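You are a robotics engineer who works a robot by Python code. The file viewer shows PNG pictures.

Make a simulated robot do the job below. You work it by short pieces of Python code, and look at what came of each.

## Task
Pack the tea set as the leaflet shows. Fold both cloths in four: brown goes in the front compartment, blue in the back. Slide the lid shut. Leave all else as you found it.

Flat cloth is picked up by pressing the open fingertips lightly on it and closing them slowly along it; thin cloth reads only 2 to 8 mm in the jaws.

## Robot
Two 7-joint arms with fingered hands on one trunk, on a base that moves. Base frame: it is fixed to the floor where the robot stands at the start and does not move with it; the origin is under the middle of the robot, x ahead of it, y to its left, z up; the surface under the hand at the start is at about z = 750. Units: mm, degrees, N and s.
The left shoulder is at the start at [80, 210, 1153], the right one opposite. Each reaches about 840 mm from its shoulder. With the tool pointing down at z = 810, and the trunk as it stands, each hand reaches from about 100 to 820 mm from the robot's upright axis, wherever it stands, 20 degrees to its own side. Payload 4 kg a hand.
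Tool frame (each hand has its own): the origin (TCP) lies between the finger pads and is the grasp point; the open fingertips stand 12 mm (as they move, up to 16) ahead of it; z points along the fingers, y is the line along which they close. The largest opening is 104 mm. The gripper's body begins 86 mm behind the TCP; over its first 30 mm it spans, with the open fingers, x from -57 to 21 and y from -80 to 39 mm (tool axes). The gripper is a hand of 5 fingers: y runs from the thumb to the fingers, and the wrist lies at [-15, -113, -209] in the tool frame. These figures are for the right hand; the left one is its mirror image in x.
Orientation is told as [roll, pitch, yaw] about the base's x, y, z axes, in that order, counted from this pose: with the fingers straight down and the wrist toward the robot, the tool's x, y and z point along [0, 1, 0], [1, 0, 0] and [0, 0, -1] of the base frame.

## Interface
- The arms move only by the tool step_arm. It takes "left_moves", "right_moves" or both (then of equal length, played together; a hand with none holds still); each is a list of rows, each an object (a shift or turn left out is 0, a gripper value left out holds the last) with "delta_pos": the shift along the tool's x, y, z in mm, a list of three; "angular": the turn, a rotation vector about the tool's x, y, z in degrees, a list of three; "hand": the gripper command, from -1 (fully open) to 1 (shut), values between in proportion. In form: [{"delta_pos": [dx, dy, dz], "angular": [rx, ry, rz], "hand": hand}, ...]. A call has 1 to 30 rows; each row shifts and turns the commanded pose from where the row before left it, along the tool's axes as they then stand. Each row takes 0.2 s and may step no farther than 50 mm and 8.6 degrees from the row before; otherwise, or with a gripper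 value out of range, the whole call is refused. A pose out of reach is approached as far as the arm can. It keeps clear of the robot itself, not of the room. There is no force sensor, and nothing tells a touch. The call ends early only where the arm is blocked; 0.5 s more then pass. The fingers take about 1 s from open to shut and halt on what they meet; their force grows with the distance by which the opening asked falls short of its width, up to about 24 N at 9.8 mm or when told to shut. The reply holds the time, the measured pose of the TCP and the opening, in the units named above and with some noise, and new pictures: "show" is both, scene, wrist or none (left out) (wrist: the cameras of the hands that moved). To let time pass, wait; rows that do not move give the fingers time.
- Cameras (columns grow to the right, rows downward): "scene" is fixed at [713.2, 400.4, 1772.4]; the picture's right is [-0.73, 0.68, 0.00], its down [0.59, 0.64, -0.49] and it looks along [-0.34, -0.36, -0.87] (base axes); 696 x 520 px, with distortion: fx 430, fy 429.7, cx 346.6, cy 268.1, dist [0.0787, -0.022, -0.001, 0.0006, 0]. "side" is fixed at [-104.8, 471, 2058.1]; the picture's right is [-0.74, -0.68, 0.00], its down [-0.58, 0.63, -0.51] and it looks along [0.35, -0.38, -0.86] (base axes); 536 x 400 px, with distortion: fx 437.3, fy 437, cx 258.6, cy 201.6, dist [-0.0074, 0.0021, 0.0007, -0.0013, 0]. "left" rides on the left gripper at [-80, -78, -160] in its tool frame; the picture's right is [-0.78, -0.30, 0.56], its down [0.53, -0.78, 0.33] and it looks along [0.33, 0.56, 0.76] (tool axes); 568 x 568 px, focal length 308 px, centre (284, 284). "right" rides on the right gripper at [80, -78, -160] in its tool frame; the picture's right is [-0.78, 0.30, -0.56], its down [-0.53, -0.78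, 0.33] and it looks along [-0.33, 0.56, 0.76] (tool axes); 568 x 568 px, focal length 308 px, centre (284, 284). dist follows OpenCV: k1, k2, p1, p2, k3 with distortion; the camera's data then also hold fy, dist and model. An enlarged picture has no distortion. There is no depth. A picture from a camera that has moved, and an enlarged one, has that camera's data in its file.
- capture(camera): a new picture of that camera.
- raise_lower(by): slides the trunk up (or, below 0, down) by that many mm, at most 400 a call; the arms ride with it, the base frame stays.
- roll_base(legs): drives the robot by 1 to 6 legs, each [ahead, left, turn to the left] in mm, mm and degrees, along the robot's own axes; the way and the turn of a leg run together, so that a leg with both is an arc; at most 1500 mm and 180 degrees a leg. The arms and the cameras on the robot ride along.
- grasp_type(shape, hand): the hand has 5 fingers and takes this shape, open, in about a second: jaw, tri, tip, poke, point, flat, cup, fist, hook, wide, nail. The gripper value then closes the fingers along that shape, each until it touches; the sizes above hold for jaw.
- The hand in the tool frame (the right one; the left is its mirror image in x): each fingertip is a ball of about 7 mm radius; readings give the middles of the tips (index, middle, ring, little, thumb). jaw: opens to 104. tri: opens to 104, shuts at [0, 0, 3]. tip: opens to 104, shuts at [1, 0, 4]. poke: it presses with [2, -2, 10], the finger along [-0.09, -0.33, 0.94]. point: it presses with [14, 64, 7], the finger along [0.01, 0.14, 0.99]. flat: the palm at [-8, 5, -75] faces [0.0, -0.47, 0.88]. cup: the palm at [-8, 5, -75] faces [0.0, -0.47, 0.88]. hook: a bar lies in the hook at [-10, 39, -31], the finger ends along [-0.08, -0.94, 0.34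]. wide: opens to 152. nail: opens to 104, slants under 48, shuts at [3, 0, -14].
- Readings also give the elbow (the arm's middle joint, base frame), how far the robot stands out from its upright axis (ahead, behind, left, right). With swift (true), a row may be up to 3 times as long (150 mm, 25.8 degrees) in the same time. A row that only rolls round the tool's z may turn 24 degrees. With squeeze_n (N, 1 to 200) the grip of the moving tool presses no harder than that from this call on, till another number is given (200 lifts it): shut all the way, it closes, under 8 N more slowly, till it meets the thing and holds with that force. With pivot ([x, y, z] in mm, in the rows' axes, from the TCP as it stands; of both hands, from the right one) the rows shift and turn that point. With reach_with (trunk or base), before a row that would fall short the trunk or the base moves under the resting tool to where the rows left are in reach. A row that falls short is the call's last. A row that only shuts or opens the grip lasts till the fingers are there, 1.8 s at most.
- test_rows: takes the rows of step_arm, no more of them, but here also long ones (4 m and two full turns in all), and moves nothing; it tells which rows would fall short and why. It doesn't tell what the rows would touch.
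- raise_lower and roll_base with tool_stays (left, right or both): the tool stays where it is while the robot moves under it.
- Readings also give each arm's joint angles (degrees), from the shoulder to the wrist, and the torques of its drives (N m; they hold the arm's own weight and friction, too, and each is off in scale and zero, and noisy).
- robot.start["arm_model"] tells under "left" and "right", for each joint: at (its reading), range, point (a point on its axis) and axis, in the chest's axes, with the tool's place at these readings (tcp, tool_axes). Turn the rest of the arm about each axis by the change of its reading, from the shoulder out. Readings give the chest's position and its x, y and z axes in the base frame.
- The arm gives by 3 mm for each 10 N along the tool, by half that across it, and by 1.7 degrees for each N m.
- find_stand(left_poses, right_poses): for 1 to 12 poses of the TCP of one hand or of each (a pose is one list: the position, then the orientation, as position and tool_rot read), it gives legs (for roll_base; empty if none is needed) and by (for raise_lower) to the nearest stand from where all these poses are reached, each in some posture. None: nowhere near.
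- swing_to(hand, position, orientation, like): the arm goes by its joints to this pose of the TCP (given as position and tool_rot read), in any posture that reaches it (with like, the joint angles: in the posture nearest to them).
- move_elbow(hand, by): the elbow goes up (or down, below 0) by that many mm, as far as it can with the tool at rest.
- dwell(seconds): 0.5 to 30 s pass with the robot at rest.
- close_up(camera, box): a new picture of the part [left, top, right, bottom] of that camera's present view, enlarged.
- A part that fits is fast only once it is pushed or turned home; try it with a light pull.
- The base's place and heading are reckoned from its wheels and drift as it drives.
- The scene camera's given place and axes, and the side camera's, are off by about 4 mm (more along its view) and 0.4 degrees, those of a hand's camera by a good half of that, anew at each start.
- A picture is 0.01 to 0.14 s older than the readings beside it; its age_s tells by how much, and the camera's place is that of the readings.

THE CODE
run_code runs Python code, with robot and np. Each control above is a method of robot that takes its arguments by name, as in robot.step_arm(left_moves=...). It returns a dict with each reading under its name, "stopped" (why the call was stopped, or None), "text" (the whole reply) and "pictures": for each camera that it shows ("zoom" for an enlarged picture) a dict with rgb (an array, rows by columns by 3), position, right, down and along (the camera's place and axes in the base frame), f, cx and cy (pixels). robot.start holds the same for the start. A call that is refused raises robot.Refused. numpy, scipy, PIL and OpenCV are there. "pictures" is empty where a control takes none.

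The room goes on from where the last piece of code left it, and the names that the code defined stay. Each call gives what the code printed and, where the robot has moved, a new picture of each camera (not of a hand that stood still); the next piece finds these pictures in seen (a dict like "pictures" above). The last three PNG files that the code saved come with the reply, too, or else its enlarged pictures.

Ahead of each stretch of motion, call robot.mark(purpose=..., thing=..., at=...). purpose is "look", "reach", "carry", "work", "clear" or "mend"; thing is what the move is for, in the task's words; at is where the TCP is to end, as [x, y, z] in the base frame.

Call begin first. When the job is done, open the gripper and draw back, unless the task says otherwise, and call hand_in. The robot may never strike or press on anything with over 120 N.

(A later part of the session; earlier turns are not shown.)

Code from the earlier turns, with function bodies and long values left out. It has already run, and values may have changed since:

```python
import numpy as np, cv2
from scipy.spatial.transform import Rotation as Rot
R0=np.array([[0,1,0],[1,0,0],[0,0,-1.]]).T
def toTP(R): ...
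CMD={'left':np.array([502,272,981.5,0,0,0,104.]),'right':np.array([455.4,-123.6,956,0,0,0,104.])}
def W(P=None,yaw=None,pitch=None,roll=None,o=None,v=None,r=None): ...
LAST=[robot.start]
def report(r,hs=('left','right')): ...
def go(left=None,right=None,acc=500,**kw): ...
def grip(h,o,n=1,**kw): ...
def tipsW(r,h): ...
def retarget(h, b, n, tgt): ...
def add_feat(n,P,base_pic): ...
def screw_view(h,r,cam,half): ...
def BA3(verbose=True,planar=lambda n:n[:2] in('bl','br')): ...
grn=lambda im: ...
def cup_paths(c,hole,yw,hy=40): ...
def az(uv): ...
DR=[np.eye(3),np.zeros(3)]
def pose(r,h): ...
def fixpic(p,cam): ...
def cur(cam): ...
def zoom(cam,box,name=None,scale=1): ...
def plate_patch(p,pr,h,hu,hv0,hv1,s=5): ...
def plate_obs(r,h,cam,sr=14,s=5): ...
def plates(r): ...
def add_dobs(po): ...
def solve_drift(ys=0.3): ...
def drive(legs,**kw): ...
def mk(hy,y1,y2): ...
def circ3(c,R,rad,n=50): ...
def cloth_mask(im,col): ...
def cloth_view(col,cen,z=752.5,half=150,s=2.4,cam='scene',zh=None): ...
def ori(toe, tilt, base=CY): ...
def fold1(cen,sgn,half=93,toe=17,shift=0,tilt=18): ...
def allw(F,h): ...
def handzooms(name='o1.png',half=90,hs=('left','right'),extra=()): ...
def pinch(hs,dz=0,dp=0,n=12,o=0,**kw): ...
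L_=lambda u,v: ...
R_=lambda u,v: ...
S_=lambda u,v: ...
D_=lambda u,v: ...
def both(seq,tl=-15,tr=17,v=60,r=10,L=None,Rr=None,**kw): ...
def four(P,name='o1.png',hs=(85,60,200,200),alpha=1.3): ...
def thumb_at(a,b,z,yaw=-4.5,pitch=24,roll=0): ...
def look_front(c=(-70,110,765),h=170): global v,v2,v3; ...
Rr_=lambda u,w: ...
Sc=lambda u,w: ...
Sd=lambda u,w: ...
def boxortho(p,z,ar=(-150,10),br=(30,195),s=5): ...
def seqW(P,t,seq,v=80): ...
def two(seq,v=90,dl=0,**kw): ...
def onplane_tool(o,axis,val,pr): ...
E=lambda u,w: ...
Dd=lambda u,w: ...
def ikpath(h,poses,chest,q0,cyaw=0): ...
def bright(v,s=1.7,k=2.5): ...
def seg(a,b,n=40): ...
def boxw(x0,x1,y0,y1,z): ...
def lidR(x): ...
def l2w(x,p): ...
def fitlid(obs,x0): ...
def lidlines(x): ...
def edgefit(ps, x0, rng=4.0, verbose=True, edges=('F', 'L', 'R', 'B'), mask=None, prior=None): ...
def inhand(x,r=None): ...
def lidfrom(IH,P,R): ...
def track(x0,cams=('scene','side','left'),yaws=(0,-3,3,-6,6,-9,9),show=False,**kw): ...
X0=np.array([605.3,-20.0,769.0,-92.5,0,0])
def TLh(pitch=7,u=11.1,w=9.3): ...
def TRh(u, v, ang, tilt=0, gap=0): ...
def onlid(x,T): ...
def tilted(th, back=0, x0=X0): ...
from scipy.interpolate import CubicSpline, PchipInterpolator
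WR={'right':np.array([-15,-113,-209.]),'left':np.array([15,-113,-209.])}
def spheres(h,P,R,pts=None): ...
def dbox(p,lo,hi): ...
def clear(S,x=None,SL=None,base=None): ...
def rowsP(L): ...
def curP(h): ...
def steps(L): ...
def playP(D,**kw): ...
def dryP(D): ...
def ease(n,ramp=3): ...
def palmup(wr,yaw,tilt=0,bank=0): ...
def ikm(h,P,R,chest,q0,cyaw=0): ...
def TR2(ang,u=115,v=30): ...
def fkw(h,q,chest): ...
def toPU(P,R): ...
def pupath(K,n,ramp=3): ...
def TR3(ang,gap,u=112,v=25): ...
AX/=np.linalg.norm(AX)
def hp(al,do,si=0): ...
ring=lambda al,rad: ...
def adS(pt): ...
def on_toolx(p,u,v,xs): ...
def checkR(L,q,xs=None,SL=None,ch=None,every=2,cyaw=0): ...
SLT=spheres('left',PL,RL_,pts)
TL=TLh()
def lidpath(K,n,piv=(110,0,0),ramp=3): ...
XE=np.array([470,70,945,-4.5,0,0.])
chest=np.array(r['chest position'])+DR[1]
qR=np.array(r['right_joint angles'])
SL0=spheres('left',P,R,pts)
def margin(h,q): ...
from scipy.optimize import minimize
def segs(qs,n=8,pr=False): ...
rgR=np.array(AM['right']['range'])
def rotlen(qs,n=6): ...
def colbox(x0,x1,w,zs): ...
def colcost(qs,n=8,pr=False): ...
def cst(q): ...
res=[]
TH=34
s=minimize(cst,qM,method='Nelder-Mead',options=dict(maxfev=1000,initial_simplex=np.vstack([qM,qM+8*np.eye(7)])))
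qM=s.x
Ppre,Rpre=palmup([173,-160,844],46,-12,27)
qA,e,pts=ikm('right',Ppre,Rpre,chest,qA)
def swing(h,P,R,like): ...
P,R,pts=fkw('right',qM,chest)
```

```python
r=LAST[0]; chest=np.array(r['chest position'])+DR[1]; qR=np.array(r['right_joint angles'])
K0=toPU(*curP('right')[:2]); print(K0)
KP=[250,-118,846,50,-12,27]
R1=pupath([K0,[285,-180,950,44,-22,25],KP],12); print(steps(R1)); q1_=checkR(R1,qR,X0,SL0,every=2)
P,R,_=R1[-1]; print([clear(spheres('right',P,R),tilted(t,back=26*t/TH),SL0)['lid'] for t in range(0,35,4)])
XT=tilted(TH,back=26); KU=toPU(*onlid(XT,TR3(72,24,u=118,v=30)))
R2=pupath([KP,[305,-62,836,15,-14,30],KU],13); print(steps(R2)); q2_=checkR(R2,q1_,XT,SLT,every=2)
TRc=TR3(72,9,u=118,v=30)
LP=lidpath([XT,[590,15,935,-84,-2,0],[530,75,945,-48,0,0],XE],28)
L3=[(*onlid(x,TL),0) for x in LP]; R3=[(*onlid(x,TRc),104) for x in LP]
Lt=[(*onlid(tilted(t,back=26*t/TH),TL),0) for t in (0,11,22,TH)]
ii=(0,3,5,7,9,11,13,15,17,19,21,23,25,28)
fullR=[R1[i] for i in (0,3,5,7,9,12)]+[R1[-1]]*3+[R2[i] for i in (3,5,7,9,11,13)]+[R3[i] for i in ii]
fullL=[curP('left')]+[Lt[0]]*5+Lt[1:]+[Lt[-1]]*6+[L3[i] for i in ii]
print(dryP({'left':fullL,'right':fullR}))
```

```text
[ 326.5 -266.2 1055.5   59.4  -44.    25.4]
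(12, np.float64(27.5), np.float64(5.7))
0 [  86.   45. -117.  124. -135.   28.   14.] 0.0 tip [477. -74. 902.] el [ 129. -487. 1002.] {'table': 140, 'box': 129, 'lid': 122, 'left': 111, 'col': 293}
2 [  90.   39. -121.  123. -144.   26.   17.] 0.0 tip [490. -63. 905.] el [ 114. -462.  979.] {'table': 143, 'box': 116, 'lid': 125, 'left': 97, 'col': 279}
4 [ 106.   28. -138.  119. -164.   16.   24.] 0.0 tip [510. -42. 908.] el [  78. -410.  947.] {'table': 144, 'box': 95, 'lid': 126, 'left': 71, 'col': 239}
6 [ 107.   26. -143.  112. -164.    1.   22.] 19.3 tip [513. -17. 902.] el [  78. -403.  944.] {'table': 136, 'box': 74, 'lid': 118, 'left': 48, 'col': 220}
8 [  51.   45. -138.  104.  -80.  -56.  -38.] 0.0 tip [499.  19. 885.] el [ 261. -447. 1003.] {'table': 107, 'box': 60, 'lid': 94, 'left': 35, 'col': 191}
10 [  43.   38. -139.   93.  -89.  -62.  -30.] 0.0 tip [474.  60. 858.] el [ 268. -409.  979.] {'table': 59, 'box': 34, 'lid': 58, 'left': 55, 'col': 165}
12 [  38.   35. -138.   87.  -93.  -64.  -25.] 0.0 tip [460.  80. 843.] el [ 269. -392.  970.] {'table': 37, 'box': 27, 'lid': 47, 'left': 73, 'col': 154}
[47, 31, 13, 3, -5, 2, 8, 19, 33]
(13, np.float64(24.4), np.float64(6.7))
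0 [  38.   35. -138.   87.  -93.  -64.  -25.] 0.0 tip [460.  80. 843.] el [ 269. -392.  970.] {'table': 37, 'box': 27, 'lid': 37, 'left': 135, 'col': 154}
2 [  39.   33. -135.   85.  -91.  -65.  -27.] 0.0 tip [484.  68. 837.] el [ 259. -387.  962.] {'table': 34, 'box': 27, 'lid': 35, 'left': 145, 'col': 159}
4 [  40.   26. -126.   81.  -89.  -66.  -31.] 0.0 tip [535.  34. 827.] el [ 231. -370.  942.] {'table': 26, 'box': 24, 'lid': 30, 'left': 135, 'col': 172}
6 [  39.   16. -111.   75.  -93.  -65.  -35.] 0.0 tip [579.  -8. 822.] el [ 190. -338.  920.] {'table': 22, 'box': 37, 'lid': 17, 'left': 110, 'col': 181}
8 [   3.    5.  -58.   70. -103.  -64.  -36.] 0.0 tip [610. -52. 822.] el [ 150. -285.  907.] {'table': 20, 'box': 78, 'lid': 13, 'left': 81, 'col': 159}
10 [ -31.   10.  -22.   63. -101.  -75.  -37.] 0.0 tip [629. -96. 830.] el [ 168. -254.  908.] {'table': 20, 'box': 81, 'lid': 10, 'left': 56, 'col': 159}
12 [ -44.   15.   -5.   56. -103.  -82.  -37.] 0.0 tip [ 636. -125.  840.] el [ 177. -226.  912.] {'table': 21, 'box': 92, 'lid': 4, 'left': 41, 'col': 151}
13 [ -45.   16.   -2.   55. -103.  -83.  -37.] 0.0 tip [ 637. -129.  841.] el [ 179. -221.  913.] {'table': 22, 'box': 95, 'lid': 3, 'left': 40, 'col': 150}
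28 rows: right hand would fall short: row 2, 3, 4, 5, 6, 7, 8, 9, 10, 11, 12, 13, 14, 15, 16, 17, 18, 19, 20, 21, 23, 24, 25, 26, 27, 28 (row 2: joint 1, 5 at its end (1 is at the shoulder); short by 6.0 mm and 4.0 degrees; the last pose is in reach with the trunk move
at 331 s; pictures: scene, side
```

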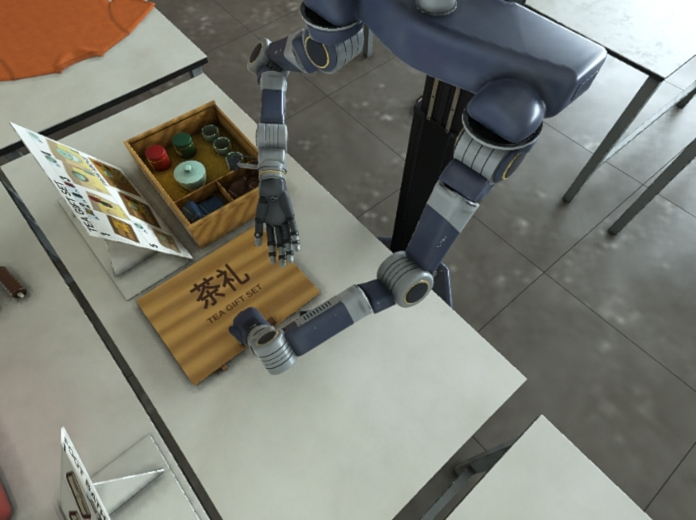

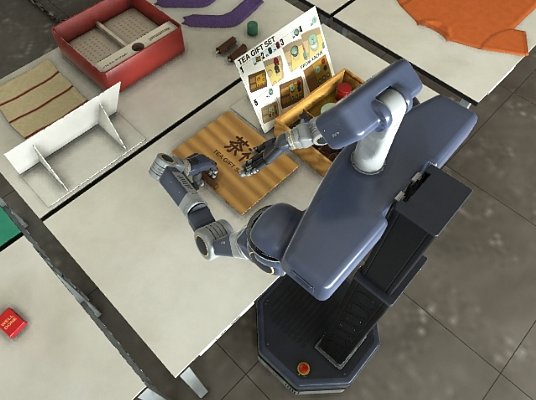

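```python
for KP in ([250,-90,850,55,-12,20],[235,-100,850,56,-12,20],[225,-110,850,55,-12,20],[240,-80,850,50,-12,20]):
    P,R=palmup(KP[:3],*KP[3:]); q,e,pts=ikm('right',P,R,chest,[40,33,-135,87,-95,-62,-25])
    print(KP,q.round(),round(e,1),pts[3].round(),min(clear(spheres('right',P,R),tilted(t,back=26*t/TH))['lid'] for t in range(0,35,2)),clear(spheres('right',P,R,pts),X0,SL0))
KP=[240,-92,852,54,-12,20]
P,R=palmup(KP[:3],*KP[3:]); qP,e,pts=ikm('right',P,R,chest,[40,33,-135,87,-95,-62,-25])
def jpath(h,qs,n,P0,P1):
    f=PchipInterpolator(np.linspace(0,1,len(qs)),np.array(qs)); out=[]
    a=fkw(h,qs[0],chest); b=fkw(h,qs[-1],chest)
    for t in ease(n):
        P,R,pts=fkw(h,f(t),chest)
        P=P+(1-t)*(P0[0]-a[0])+t*(P1[0]-b[0]); R=Rot.from_rotvec((1-t)*Rot.from_matrix(P0[1]@a[1].T).as_rotvec()).as_matrix()@R
        out.append((P,R,104))
    return out
R1=jpath('right',[qR,qP],13,curP('right'),(P,R)); print(steps(R1))
for t in np.linspace(0,1,7):
    P,R,pts=fkw('right',qR+(qP-qR)*t,chest); print(toPU(P,R).round(),(P+R@[-11,104,-19]).round(),clear(spheres('right',P,R,pts),X0,SL0))
R2=pupath([KP,[305,-50,836,16,-14,28],KU],13); print(steps(R2)); q2_=checkR(R2,qP,XT,SLT,every=2)
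print(dryP({'right':R1}))
fullR=[R1[i] for i in (0,3,5,7,9,11,13)]+[R1[-1]]*3+[R2[i] for i in (3,5,7,9,11,13)]+[R3[i] for i in ii]
fullL=[curP('left')]+[Lt[0]]*6+Lt[1:]+[Lt[-1]]*6+[L3[i] for i in ii]
print(dryP({'left':fullL,'right':fullR}))
```

```text
[250, -90, 850, 55, -12, 20] [  31.   33. -131.   85.  -97.  -58.  -31.] 0.0 [ 273. -369.  961.] 19 {'table': 49, 'box': 33, 'lid': 56, 'left': 53}
[235, -100, 850, 56, -12, 20] [  31.   35. -136.   87.  -95.  -62.  -31.] 0.0 [ 282. -373.  968.] 32 {'table': 49, 'box': 38, 'lid': 66, 'left': 57}
[225, -110, 850, 55, -12, 20] [  32.   36. -140.   89.  -93.  -66.  -32.] 0.0 [ 287. -377.  974.] 29 {'table': 49, 'box': 37, 'lid': 74, 'left': 63}
[240, -80, 850, 50, -12, 20] [  30.   31. -130.   85.  -93.  -62.  -35.] 0.0 [ 267. -361.  955.] 20 {'table': 49, 'box': 30, 'lid': 64, 'left': 53}
(13, np.float64(31.4), np.float64(6.7))
[ 324. -268. 1056.   59.  -44.   25.] [476. -76. 903.] {'table': 141, 'box': 131, 'lid': 123, 'left': 113}
[ 334. -236. 1023.   68.  -34.   26.] [461.  -1. 915.] {'table': 151, 'box': 117, 'lid': 133, 'left': 63}
[ 334. -202.  989.   72.  -24.   25.] [448.  55. 927.] {'table': 161, 'box': 93, 'lid': 149, 'left': 37}
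[ 324. -168.  955.   72.  -16.   25.] [440.  95. 930.] {'table': 146, 'box': 73, 'lid': 128, 'left': 9}
[ 304. -136.  920.   69.  -12.   25.] [437. 120. 919.] {'table': 116, 'box': 53, 'lid': 98, 'left': 1}
[ 275. -110.  885.   62.  -10.   23.] [435. 130. 892.] {'table': 84, 'box': 42, 'lid': 71, 'left': 14}
[240. -92. 852.  54. -12.  20.] [430. 125. 852.] {'table': 50, 'box': 35, 'lid': 64, 'left': 52}
(13, np.float64(31.7), np.float64(7.3))
0 [  31.   33. -133.   87.  -94.  -61.  -33.] 0.0 tip [430. 125. 852.] el [ 277. -369.  963.] {'table': 51, 'box': 35, 'lid': 46, 'left': 128, 'col': 138}
2 [  32.   31. -130.   85.  -93.  -62.  -34.] 0.0 tip [459. 111. 845.] el [ 264. -367.  956.] {'table': 47, 'box': 30, 'lid': 42, 'left': 133, 'col': 145}
4 [  35.   24. -122.   80.  -92.  -62.  -35.] 0.0 tip [520.  70. 831.] el [ 231. -356.  937.] {'table': 36, 'box': 25, 'lid': 36, 'left': 148, 'col': 165}
6 [  35.   14. -106.   74.  -97.  -62.  -37.] 0.0 tip [571.  19. 823.] el [ 185. -326.  916.] {'table': 26, 'box': 44, 'lid': 27, 'left': 121, 'col': 173}
8 [   1.    7.  -60.   69. -102.  -64.  -37.] 0.0 tip [608. -35. 823.] el [ 159. -284.  907.] {'table': 22, 'box': 74, 'lid': 19, 'left': 89, 'col': 161}
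10 [ -30.   11.  -23.   62. -101.  -75.  -38.] 0.0 tip [630. -88. 830.] el [ 171. -254.  908.] {'table': 21, 'box': 79, 'lid': 13, 'left': 59, 'col': 160}
12 [ -44.   15.   -5.   56. -103.  -82.  -37.] 0.0 tip [ 637. -124.  840.] el [ 178. -226.  912.] {'table': 22, 'box': 92, 'lid': 5, 'left': 41, 'col': 151}
13 [ -45.   16.   -2.   55. -103.  -83.  -37.] 0.0 tip [ 637. -129.  841.] el [ 179. -221.  913.] {'table': 22, 'box': 95, 'lid': 3, 'left': 40, 'col': 150}
13 rows: every row is in reach
29 rows: right hand would fall short: row 24, 25, 26, 27, 28, 29 (row 24: joint 1, 5 at its end (1 is at the shoulder); short by 4.0 mm and 3.0 degrees; the last pose is in reach with the trunk moved by 50.0 mm; with reach_with the robot looks for a place from which th
at 331 s; pictures: scene, side
```

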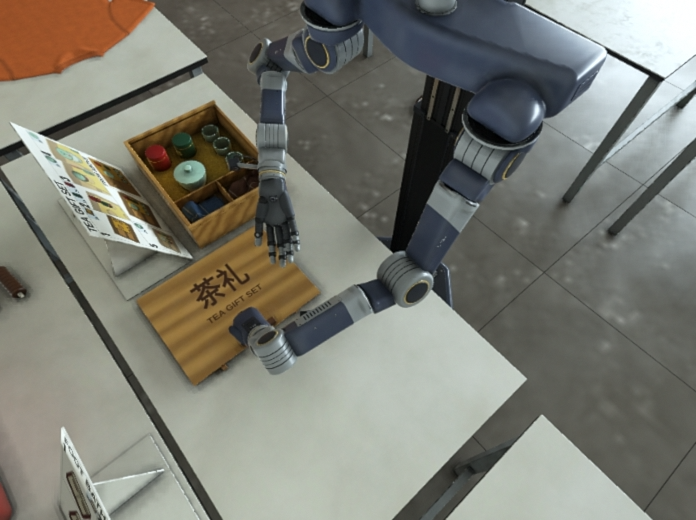

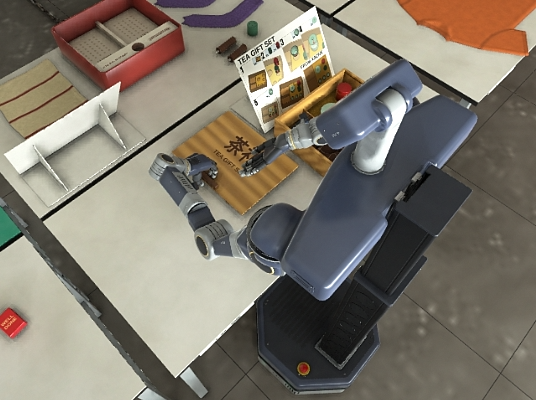

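```python
def probe(L,h='right',amts=(-120,120)):
    P,R,o=L[-1]; w=P+R@WR[h]; out=[]
    for a in amts:
        ex=[]
        for t in np.linspace(0,1,9)[1:]:
            Rn=R@Rot.from_rotvec(AX*np.radians(a*t)).as_matrix(); ex.append((w-Rn@WR[h],Rn,o))
        out.append(dryP({h:list(L)+ex}))
    return out
KP=[228,-112,852,54,-12,20]
P1,R1_=palmup(KP[:3],*KP[3:]); qP,e,pts=ikm('right',P1,R1_,chest,qP); print(qP,min(clear(spheres('right',P1,R1_),tilted(t,back=26*t/TH))['lid'] for t in range(0,35,2)))
for via in ([64,46,-134,113,-108,-38,-6],[66,48,-136,114,-104,-45,-8]):
    f=PchipInterpolator([0,.5,1],np.array([qR,via,qP]))
    for t in np.linspace(0,1,7):
        P,R,pts=fkw('right',f(t),chest); print(toPU(P,R).round(),(P+R@[-11,104,-19]).round(),clear(spheres('right',P,R,pts),X0,SL0))
    R1=jpath('right',[qR,via,qP],14,curP('right'),(P1,R1_)); print(steps(R1)); print(dryP({'right':R1})); print(*probe(R1),sep='\n')
```

```text
[  32.9   36.4 -139.8   89.5  -92.9  -65.7  -32.7] 22
[ 324. -268. 1056.   59.  -44.   25.] [476. -76. 903.] {'table': 141, 'box': 131, 'lid': 123, 'left': 113}
[ 315. -241. 1028.   70.  -23.   29.] [446.  10. 970.] {'table': 203, 'box': 124, 'lid': 185, 'left': 73}
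[ 305. -213.  998.   69.   -8.   32.] [ 445.   39. 1012.] {'table': 185, 'box': 103, 'lid': 167, 'left': 49}
[ 293. -187.  969.   63.   -2.   34.] [ 456.   48. 1010.] {'table': 157, 'box': 83, 'lid': 140, 'left': 39}
[ 277. -160.  935.   58.   -3.   33.] [460.  60. 975.] {'table': 125, 'box': 67, 'lid': 110, 'left': 23}
[ 255. -134.  895.   54.   -7.   29.] [450.  78. 917.] {'table': 88, 'box': 47, 'lid': 82, 'left': 23}
[ 228. -112.  852.   54.  -12.   20.] [418. 105. 852.] {'table': 50, 'box': 36, 'lid': 73, 'left': 61}
(14, np.float64(34.4), np.float64(10.3))
14 rows: every row is in reach
22 rows: every row is in reach
22 rows: every row is in reach
[ 324. -268. 1056.   59.  -44.   25.] [476. -76. 903.] {'table': 141, 'box': 131, 'lid': 123, 'left': 113}
[ 312. -245. 1027.   69.  -19.   30.] [447.   7. 986.] {'table': 208, 'box': 126, 'lid': 190, 'left': 77}
[ 299. -220.  997.   64.   -4.   34.] [ 458.   19. 1030.] {'table': 184, 'box': 105, 'lid': 166, 'left': 74}
[ 289. -197.  969.   57.    0.   36.] [ 476.   16. 1020.] {'table': 157, 'box': 85, 'lid': 139, 'left': 67}
[ 279. -171.  937.   52.   -2.   33.] [482.  28. 981.] {'table': 127, 'box': 67, 'lid': 112, 'left': 43}
[ 259. -140.  897.   51.   -6.   28.] [467.  58. 922.] {'table': 91, 'box': 49, 'lid': 83, 'left': 27}
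[ 228. -112.  852.   54.  -12.   20.] [418. 105. 852.] {'table': 50, 'box': 36, 'lid': 73, 'left': 61}
(14, np.float64(41.5), np.float64(11.7))
14 rows: every row is in reach
22 rows: every row is in reach
22 rows: every row is in reach
at 331 s; pictures: scene, side
```

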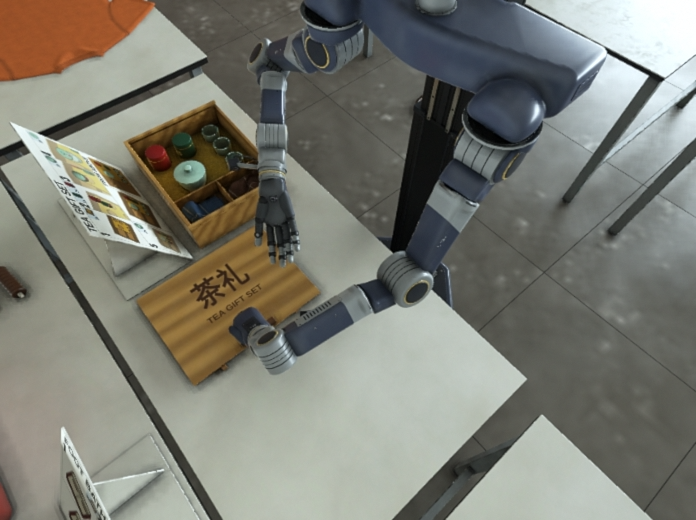

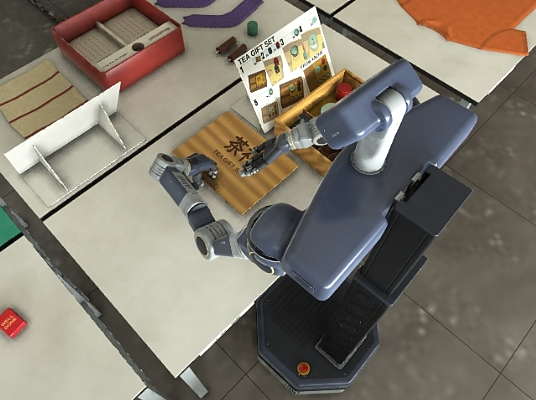

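```python
cands=[[K0,[312,-245,1020,66,-28,29],[288,-205,960,60,-17,30],[256,-160,895,54,-13,26],KP],
       [K0,[314,-245,1026,69,-24,29],[292,-208,975,63,-12,32],[260,-165,905,55,-10,28],KP]]
R1=None
for K in cands:
    Rr=pupath(K,13); t=[dryP({'right':Rr})]+probe(Rr); print(steps(Rr),t,[clear(spheres('right',P,R),X0,SL0)['left'] for P,R,_ in Rr])
    if all('every row' in s for s in t) and steps(Rr)[2]<8.5 and R1 is None: R1=Rr
if R1 is not None:
    robot.mark(purpose='reach',thing='lid',at=[float(v) for v in R1[-1][0].round()])
    r=playP({'right':R1})
```

```text
(13, np.float64(31.4), np.float64(5.6)) ['13 rows: every row is in reach', '21 rows: every row is in reach', '21 rows: every row is in reach'] [111, 111, 103, 89, 76, 66, 54, 45, 43, 53, 59, 59, 61, 61]
(13, np.float64(36.4), np.float64(6.9)) ['13 rows: every row is in reach', '21 rows: every row is in reach', '21 rows: every row is in reach'] [111, 111, 100, 86, 77, 73, 65, 54, 42, 44, 51, 54, 59, 61]
right P [403.3  31.  925.4] ypr [  66.1  -38.1 -154.5] err [-0.7  1.  -0.9] [0.1 0.3 0.1] open 0.0 q [58.2, 26.4, -145.3, 89.4, -112.1, -50.2, -28.2] el [194.9, -397.7, 945.6]
t 334.3 chest [51.6, -53.1, 1208.4] base [52.5, -52.8, -0.4] stopped None
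at 334 s; pictures: scene, right, side
```

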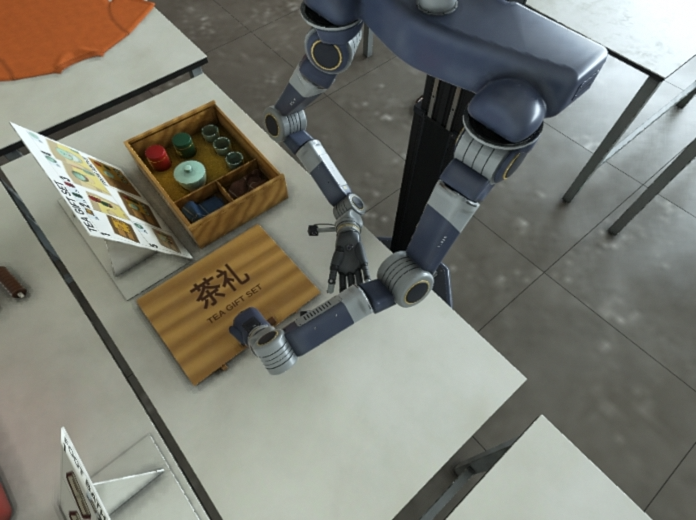

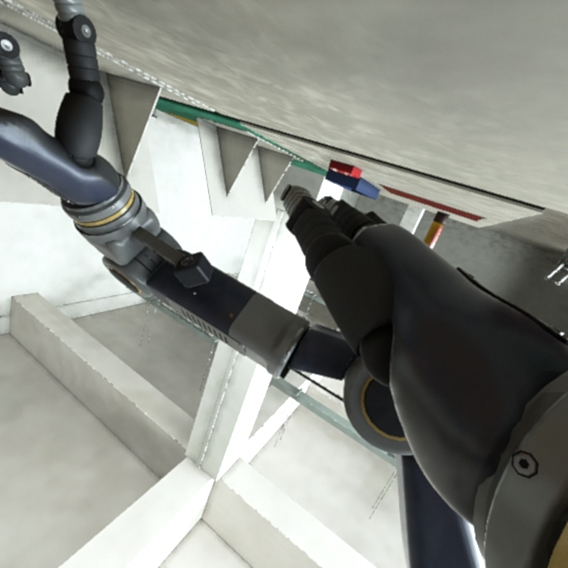

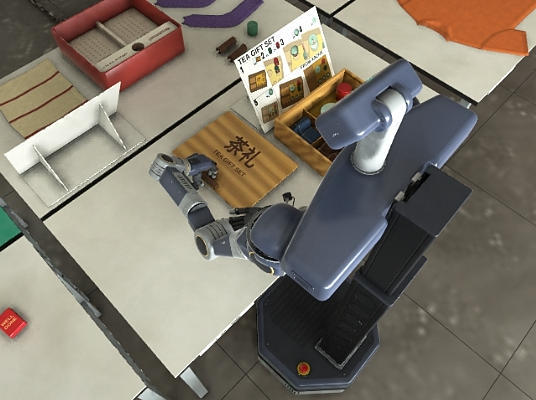

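```python
robot.mark(purpose='reach',thing='lid',at=[604.8,-32.5,779.5])
r=go(left=[W([604.5,-32.7,779.8],pitch=4,o=24,v=20),W(o=12,v=20)],squeeze_n=8)
print(tipsW(r,'left'))
r=grip('left',0,1,squeeze_n=200); print(tipsW(r,'left'))
X,ps=track(np.array([605.3,-20,770.9,-92.5,0,0]))
vs=four([605,-32,778],hs=(70,50,60,284))
```

```text
left P [606.  -31.2 779.1] ypr [-92.4   4.   -0.1] err [ 1.5  1.5 -0.7] [0.  0.1 0.1] open 18.9 q [1.8, 45.3, -22.3, 42.5, 56.6, -79.8, -84.7] el [332.2, 171.5, 983.0]
t 337.0 chest [51.8, -53.3, 1208.4] base [52.5, -52.8, -0.4] stopped None
[[597.4 -46.1 777.3]
 [615.  -47.  777.2]
 [631.4 -21.  839.2]
 [642.4 -20.7 845.1]
 [606.3 -19.2 776.8]]
left P [606.  -31.  779.3] ypr [-92.4   4.   -0.1] err [ 1.5  1.7 -0.5] [0.  0.1 0.1] open 14.8 q [1.8, 45.3, -22.3, 42.5, 56.6, -79.8, -84.6] el [332.2, 171.5, 983.0]
t 337.7 chest [51.8, -53.2, 1208.4] base [52.5, -52.8, -0.4] stopped None
left [[-8.0, 13.7, 2.0], [7.7, 14.3, 2.3], [25.3, -6.4, -64.7], [37.5, -5.4, -69.7], [0.1, -10.4, 2.8]]
[[597.4 -44.4 778.3]
 [613.1 -45.7 778. ]
 [631.9 -21.2 843.4]
 [644.  -22.3 848.4]
 [606.5 -20.8 775.8]]
0 {'F': (40, 0.0), 'L': (40, -1.0), 'R': (40, 0.8), 'B': (26, -0.1)}
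1 {'F': (40, 0.4), 'L': (40, 0.4), 'R': (35, -2.3), 'B': (18, -0.5)}
2 {'F': (23, -0.7), 'L': (1, 0.4), 'R': (33, -0.5), 'B': (18, 0.9)}
lid [605.3 -19.9 770.8 -92.5   0.2   0. ] {'RL': [791.1, -28.0, 770.8], 'RR': [419.4, -11.7, 770.7], 'FL': [778.6, -312.9, 771.9], 'FR': [407.0, -296.7, 771.8]}
at 338 s; pictures: scene, left, side, o1.png
```

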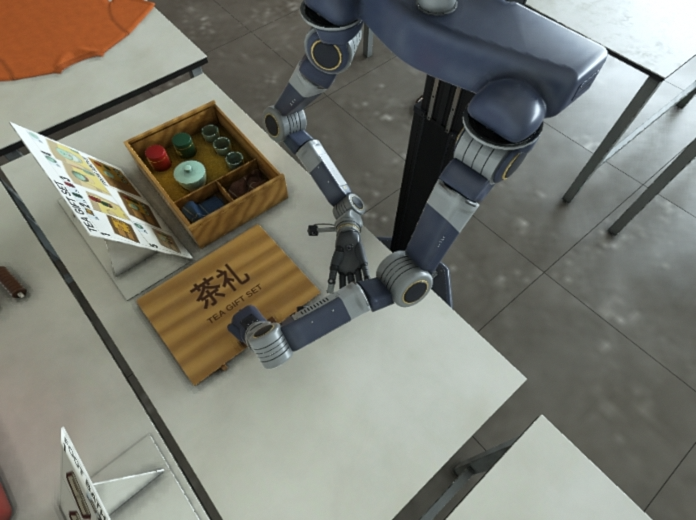

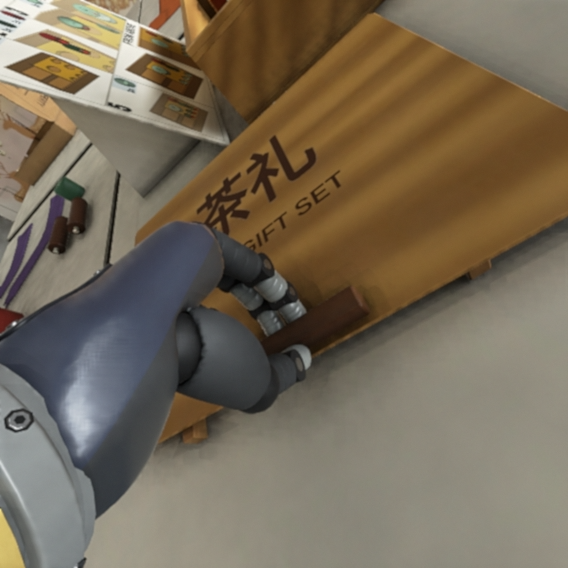

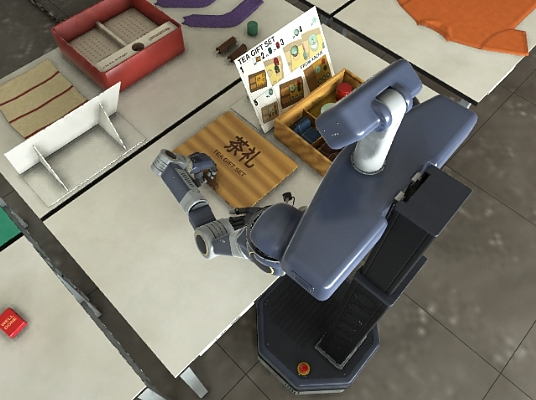

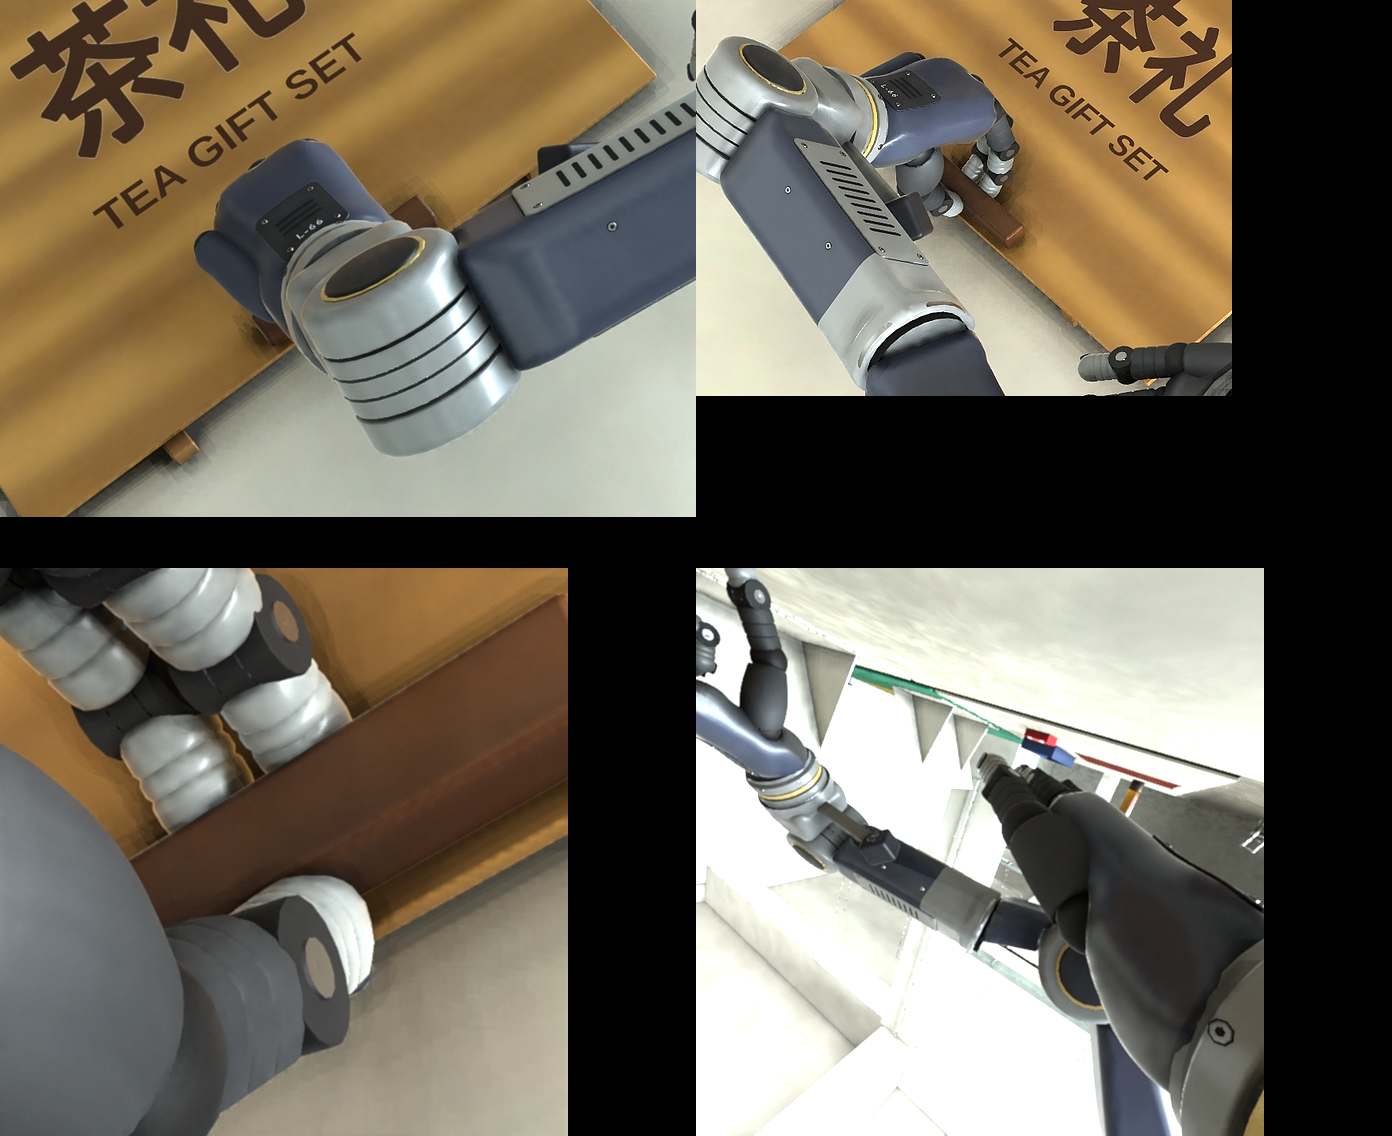

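```python
X0=np.array([605.3,-19.9,770.5,-92.5,0,0])
P,R,_=curP('left'); TL=(lidR(X0).T@(P-X0[:3]),lidR(X0).T@R); print(TL[0],toTP(TL[1]))
TH=34; n=14; Lt=[]
for s in ease(n,4):
    x=tilted(TH*s,back=28*min(1,s*1.5),x0=X0); P,R=onlid(x,TL)
    x2=x.copy(); x2[4]-=1.5*min(1,3*s); Lt.append((P,lidR(x2)@TL[1],0))
XT=x; print(XT,steps(Lt)); t=dryP({'left':Lt}); print(t); assert 'every row' in t
robot.mark(purpose='carry',thing='lid',at=[float(v) for v in Lt[-1][0].round()])
r=playP({'left':Lt}); print(r['left_fingertips'])
X,ps=track(XT,show=True); print(inhand(X)[0])
```

```text
[12.8 -0.2  9.3] [-0.  4. -0.]
[604.3 -42.9 929.3 -92.5 -34.    0. ] (14, np.float64(15.6), np.float64(3.7))
14 rows: every row is in reach
left P [605.  -57.9 929.2] ypr [-92.5 -31.4  -0.3] err [ 1.6  0.8 -0.6] [-0.1  0.3  0.2] open 14.0 q [-11.5, 66.9, -36.7, 46.1, 39.3, -101.8, -53.2] el [393.9, 115.3, 1076.8]
t 341.6 chest [52.6, -54.0, 1207.5] base [52.5, -52.8, -0.4] stopped None
[[-9.5, 14.0, 3.3], [7.7, 14.3, 2.3], [24.8, -4.9, -64.8], [37.5, -5.4, -69.7], [0.1, -10.4, 2.8]]
0 {'F': (14, 0.6), 'L': (40, 0.0), 'B': (33, -1.5)}
1 {'F': (36, 1.7), 'L': (16, -1.0), 'R': (40, 0.5), 'B': (25, -0.6)}
2 {'F': (40, -1.0), 'L': (2, -2.2), 'R': (30, -0.1), 'B': (23, 1.1)}
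lid [604.2 -44.  925.6 -93.  -34.4  -1.4] {'RL': [790.0, -51.0, 921.8], 'RR': [418.3, -36.9, 929.5], 'FL': [777.7, -286.2, 760.8], 'FR': [406.0, -272.0, 768.5]}
[ -1.4 -10.   10.3]
at 342 s; pictures: scene, left, side, o1.png
```

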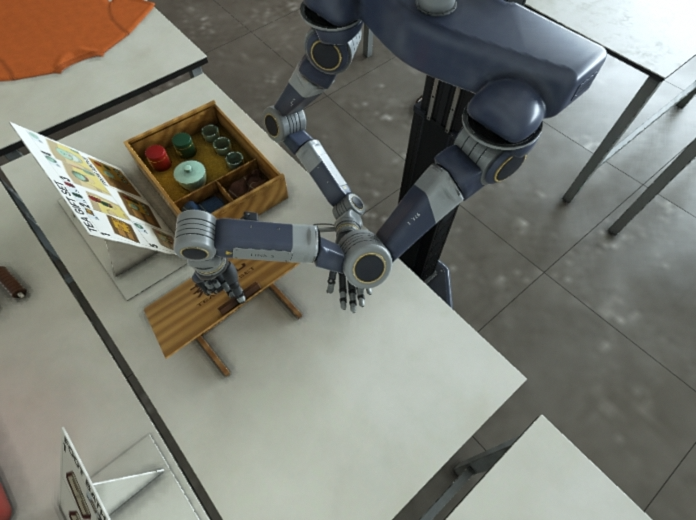

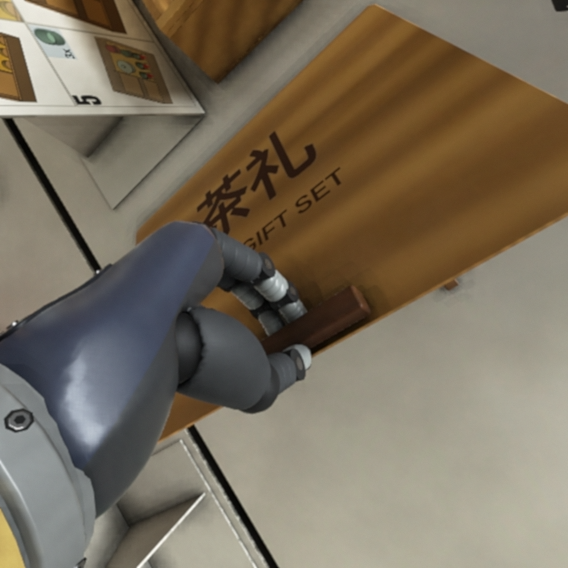

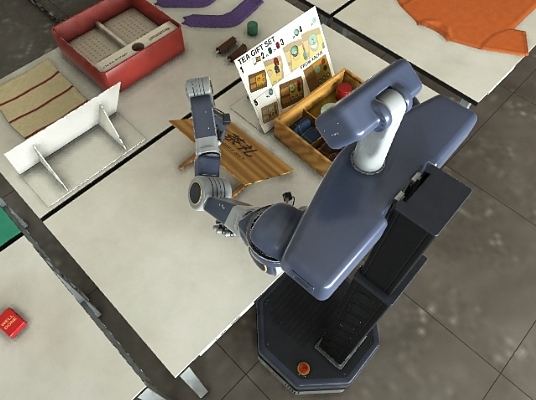

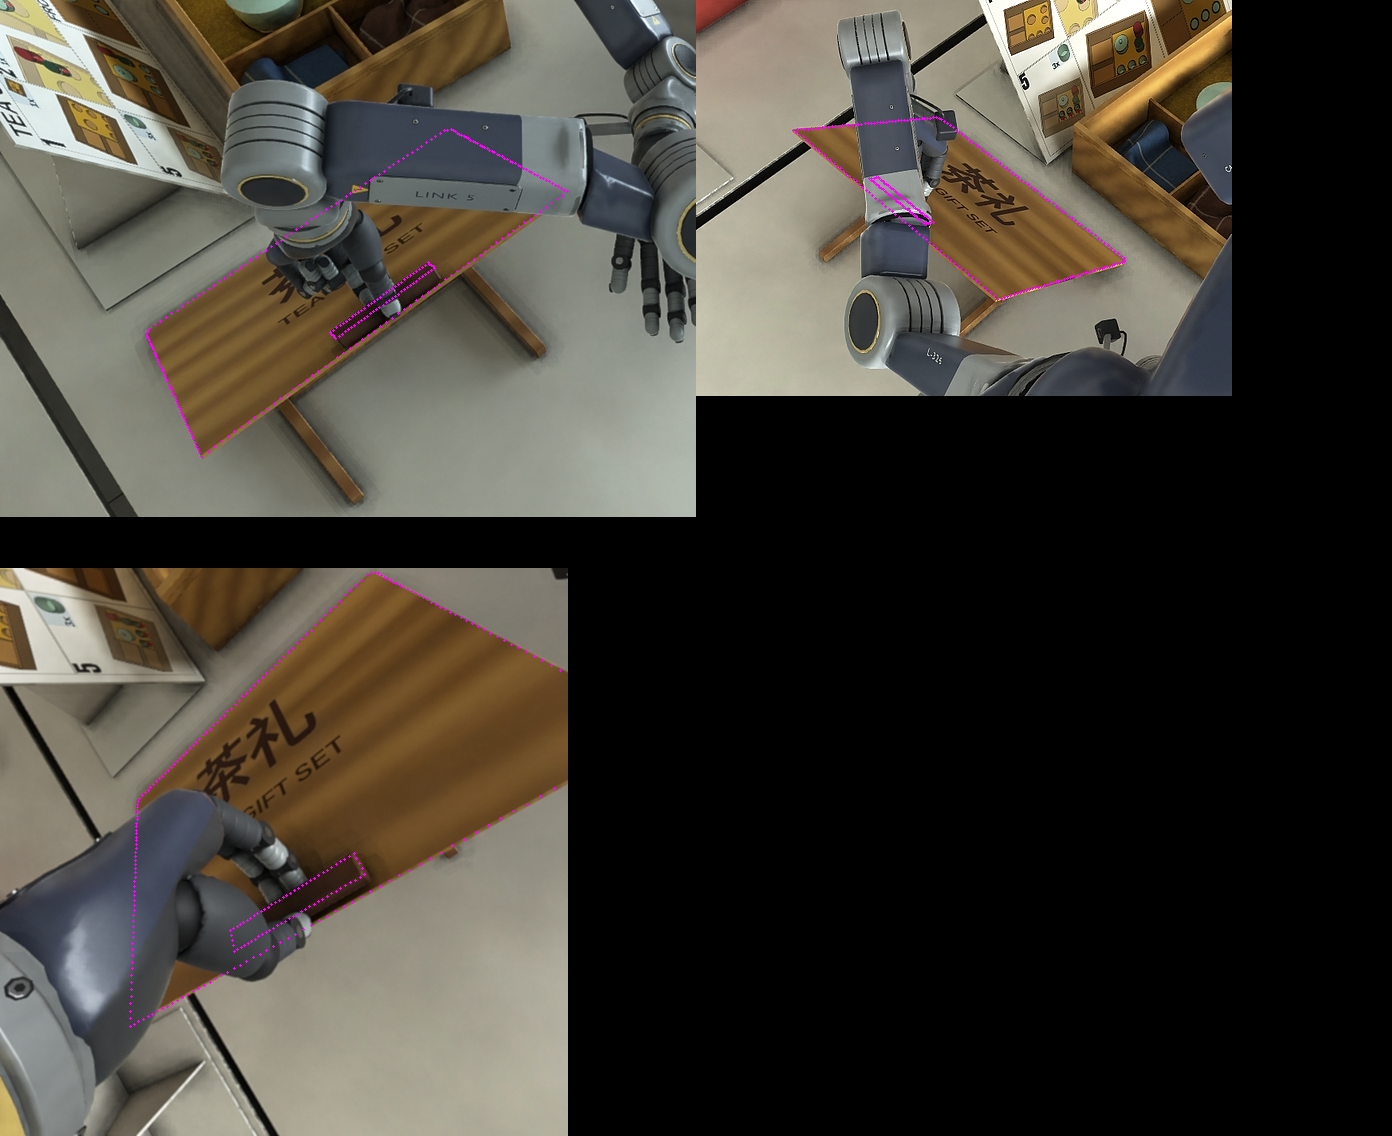

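```python
r=LAST[0]; chest=np.array(r['chest position'])+DR[1]; qR=np.array(r['right_joint angles']); qL=np.array(r['left_joint angles'])
P,R,pts=fkw('left',qL,chest); SLT=spheres('left',P,R,pts)
XT=np.array([604.2,-43.5,927.0,-92.8,-34.2,-0.3])
KU=toPU(*onlid(XT,TR3(72,25,u=118,v=30))); K0=toPU(*curP('right')[:2]); print(K0,KU)
R2=pupath([K0,[300,-55,838,17,-14,28],KU],14); print(steps(R2)); q2_=checkR(R2,qR,XT,SLT,every=2)
t=dryP({'right':R2}); print(t); assert 'every row' in t
robot.mark(purpose='reach',thing='lid',at=[float(v) for v in R2[-1][0].round()])
r=playP({'right':R2})
X,ps=track(XT); print(inhand(X)[0])
tp=tipsW(r,'right'); print((tp-X[:3])@lidR(X))
vs=four(tp[0],hs=(90,70,284,284),alpha=1.5)
```

```text
[ 228. -112.  852.   54.  -12.   20.] [375.8  -3.2 837.4 -17.7 -10.2  32.8]
(14, np.float64(28.8), np.float64(6.7))
0 [  33.   36. -140.   89.  -93.  -66.  -32.] 0.0 tip [418. 105. 852.] el [ 286. -380.  976.] {'table': 50, 'box': 37, 'lid': 51, 'left': 139, 'col': 131}
2 [  34.   34. -137.   87.  -91.  -66.  -33.] 0.0 tip [446.  95. 846.] el [ 274. -378.  968.] {'table': 48, 'box': 36, 'lid': 45, 'left': 142, 'col': 138}
4 [  36.   28. -128.   82.  -90.  -66.  -35.] 0.0 tip [506.  64. 834.] el [ 245. -368.  948.] {'table': 38, 'box': 26, 'lid': 36, 'left': 151, 'col': 156}
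6 [  37.   19. -116.   77.  -92.  -65.  -37.] 0.0 tip [557.  24. 826.] el [ 206. -344.  927.] {'table': 29, 'box': 32, 'lid': 26, 'left': 125, 'col': 174}
8 [  10.    3.  -66.   71. -108.  -59.  -36.] 0.0 tip [597. -21. 824.] el [ 139. -286.  908.] {'table': 25, 'box': 86, 'lid': 16, 'left': 101, 'col': 151}
10 [ -19.    9.  -38.   65. -100.  -71.  -38.] 0.0 tip [623. -68. 828.] el [ 168. -267.  909.] {'table': 22, 'box': 76, 'lid': 13, 'left': 73, 'col': 162}
12 [ -41.   14.  -10.   58. -102.  -80.  -37.] 0.0 tip [ 635. -110.  835.] el [ 176. -233.  912.] {'table': 21, 'box': 88, 'lid': 8, 'left': 48, 'col': 153}
14 [ -46.   17.   -2.   55. -103.  -83.  -37.] 0.0 tip [ 636. -127.  839.] el [ 180. -218.  915.] {'table': 21, 'box': 96, 'lid': 4, 'left': 43, 'col': 149}
14 rows: every row is in reach
right P [ 554.1 -146.1  902. ] ypr [   0.2  -33.1 -140.4] err [ 0.6  1.6 -0.7] [ 0.  -0.   0.1] open 0.0 q [94.3, -25.6, -112.5, 55.2, -137.7, -68.9, -27.8] el [122.3, -139.2, 935.9]
t 344.7 chest [52.5, -52.0, 1209.2] base [52.5, -52.8, -0.4] stopped None
0 {'F': (15, 1.4), 'L': (40, -0.0), 'B': (34, -2.2)}
1 {'F': (36, 2.2), 'L': (16, -0.7), 'R': (37, 1.0), 'B': (28, -0.7)}
2 {'F': (40, -0.9), 'L': (1, -0.8), 'R': (31, -0.8), 'B': (23, 1.9)}
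lid [604.3 -42.2 927.6 -93.1 -34.3  -1.7] {'RL': [790.1, -49.3, 923.1], 'RR': [418.5, -35.0, 932.0], 'FL': [777.2, -284.6, 762.5], 'FR': [405.6, -270.3, 771.3]}
[ -1.1 -12.3   9.2]
[[136.2  22.3 -29.1]
 [117.9  39.1 -28.5]
 [ 93.6  36.9 -27.3]
 [ 65.7  19.8 -28.6]
 [150.  -29.9 -31.4]]
at 345 s; pictures: scene, right, side, o1.png
```

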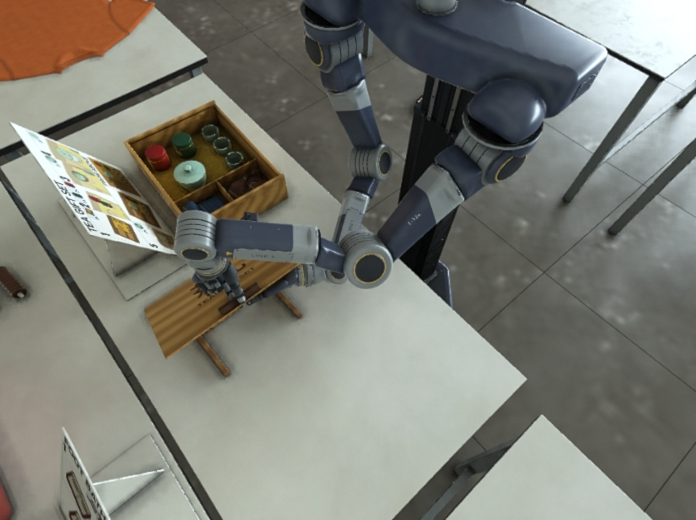

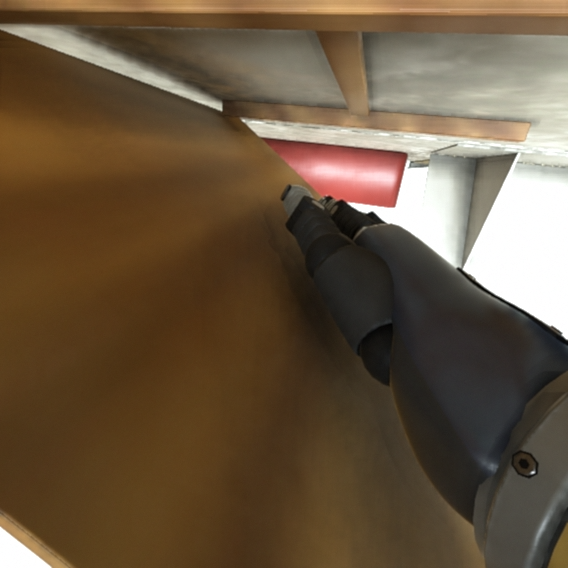

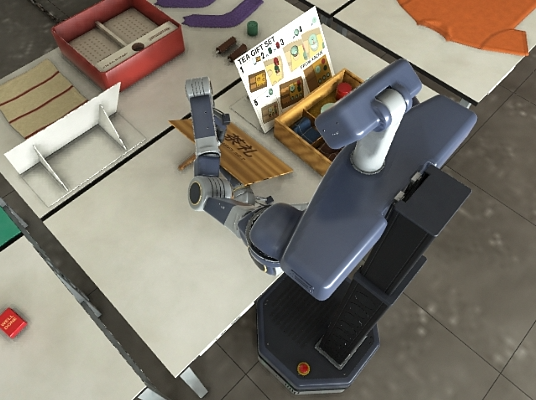

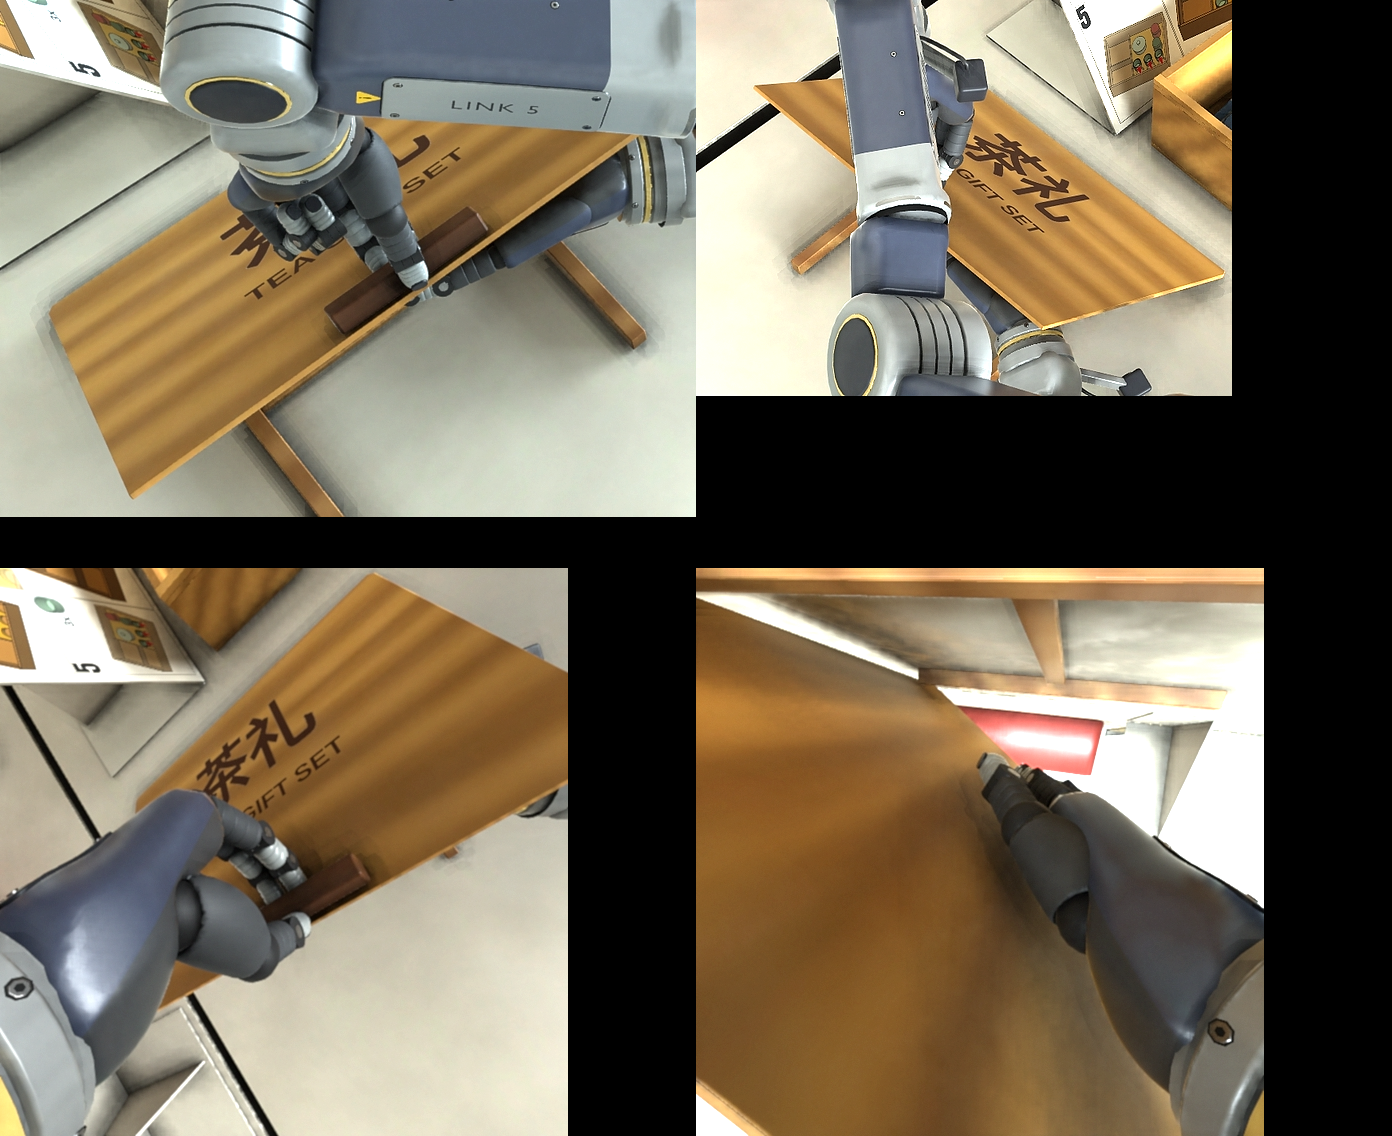

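```python
def TR4(ang,gap,u=118,v=30,tilt=0):
    d=np.array([np.cos(np.radians(ang)),np.sin(np.radians(ang))]); c=np.array([u,v])-108*d; return TRh(*c,ang,tilt=tilt,gap=gap)
XT=np.array([604.3,-42.5,927.6,-93.0,-34.2,-0.8])
KC=toPU(*onlid(XT,TR4(72,8,tilt=1.0))); K0=toPU(*curP('right')[:2]); print(K0,KC)
R2=pupath([K0,KC],5,2); t=dryP({'right':R2}); print(t); assert 'every row' in t
robot.mark(purpose='reach',thing='lid',at=[float(v) for v in R2[-1][0].round()])
r=playP({'right':R2})
X,ps=track(XT); print(inhand(X)[0])
tp=tipsW(r,'right'); print((tp-X[:3])@lidR(X))
vs=four(tp[0],hs=(90,70,284,284),alpha=1.5)
```

```text
[375.8  -3.2 837.4 -17.7 -10.2  32.8] [376.1 -10.8 851.2 -18.2  -9.8  32.6]
5 rows: every row is in reach
right P [ 552.8 -155.5  917.1] ypr [  -0.2  -33.  -140.6] err [ 0.6  0.8 -1.2] [0.2 0.2 0.3] open 0.0 q [91.7, -24.7, -111.0, 59.8, -135.9, -67.2, -30.6] el [115.5, -144.6, 933.3]
t 346.2 chest [52.6, -52.1, 1209.2] base [52.5, -52.8, -0.4] stopped None
0 {'F': (15, 1.2), 'L': (40, -0.1), 'B': (33, -1.3)}
1 {'F': (36, 1.8), 'L': (16, -0.8), 'R': (39, 1.2), 'B': (26, -0.6)}
2 {'F': (40, -1.0), 'L': (1, -0.3), 'R': (30, -0.5), 'B': (22, 2.1)}
lid [604.1 -42.8 927.9 -92.9 -34.5  -1.4] {'RL': [789.9, -49.6, 924.2], 'RR': [418.3, -36.0, 931.5], 'FL': [778.2, -284.3, 762.7], 'FR': [406.5, -270.7, 770.0]}
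[ -1.3 -11.8   9.4]
[[135.7  20.8 -11.1]
 [117.5  37.7 -10.6]
 [ 93.1  36.  -10.6]
 [ 65.2  18.8 -11. ]
 [147.6 -31.4 -11.8]]
at 346 s; pictures: scene, right, side, o1.png
```

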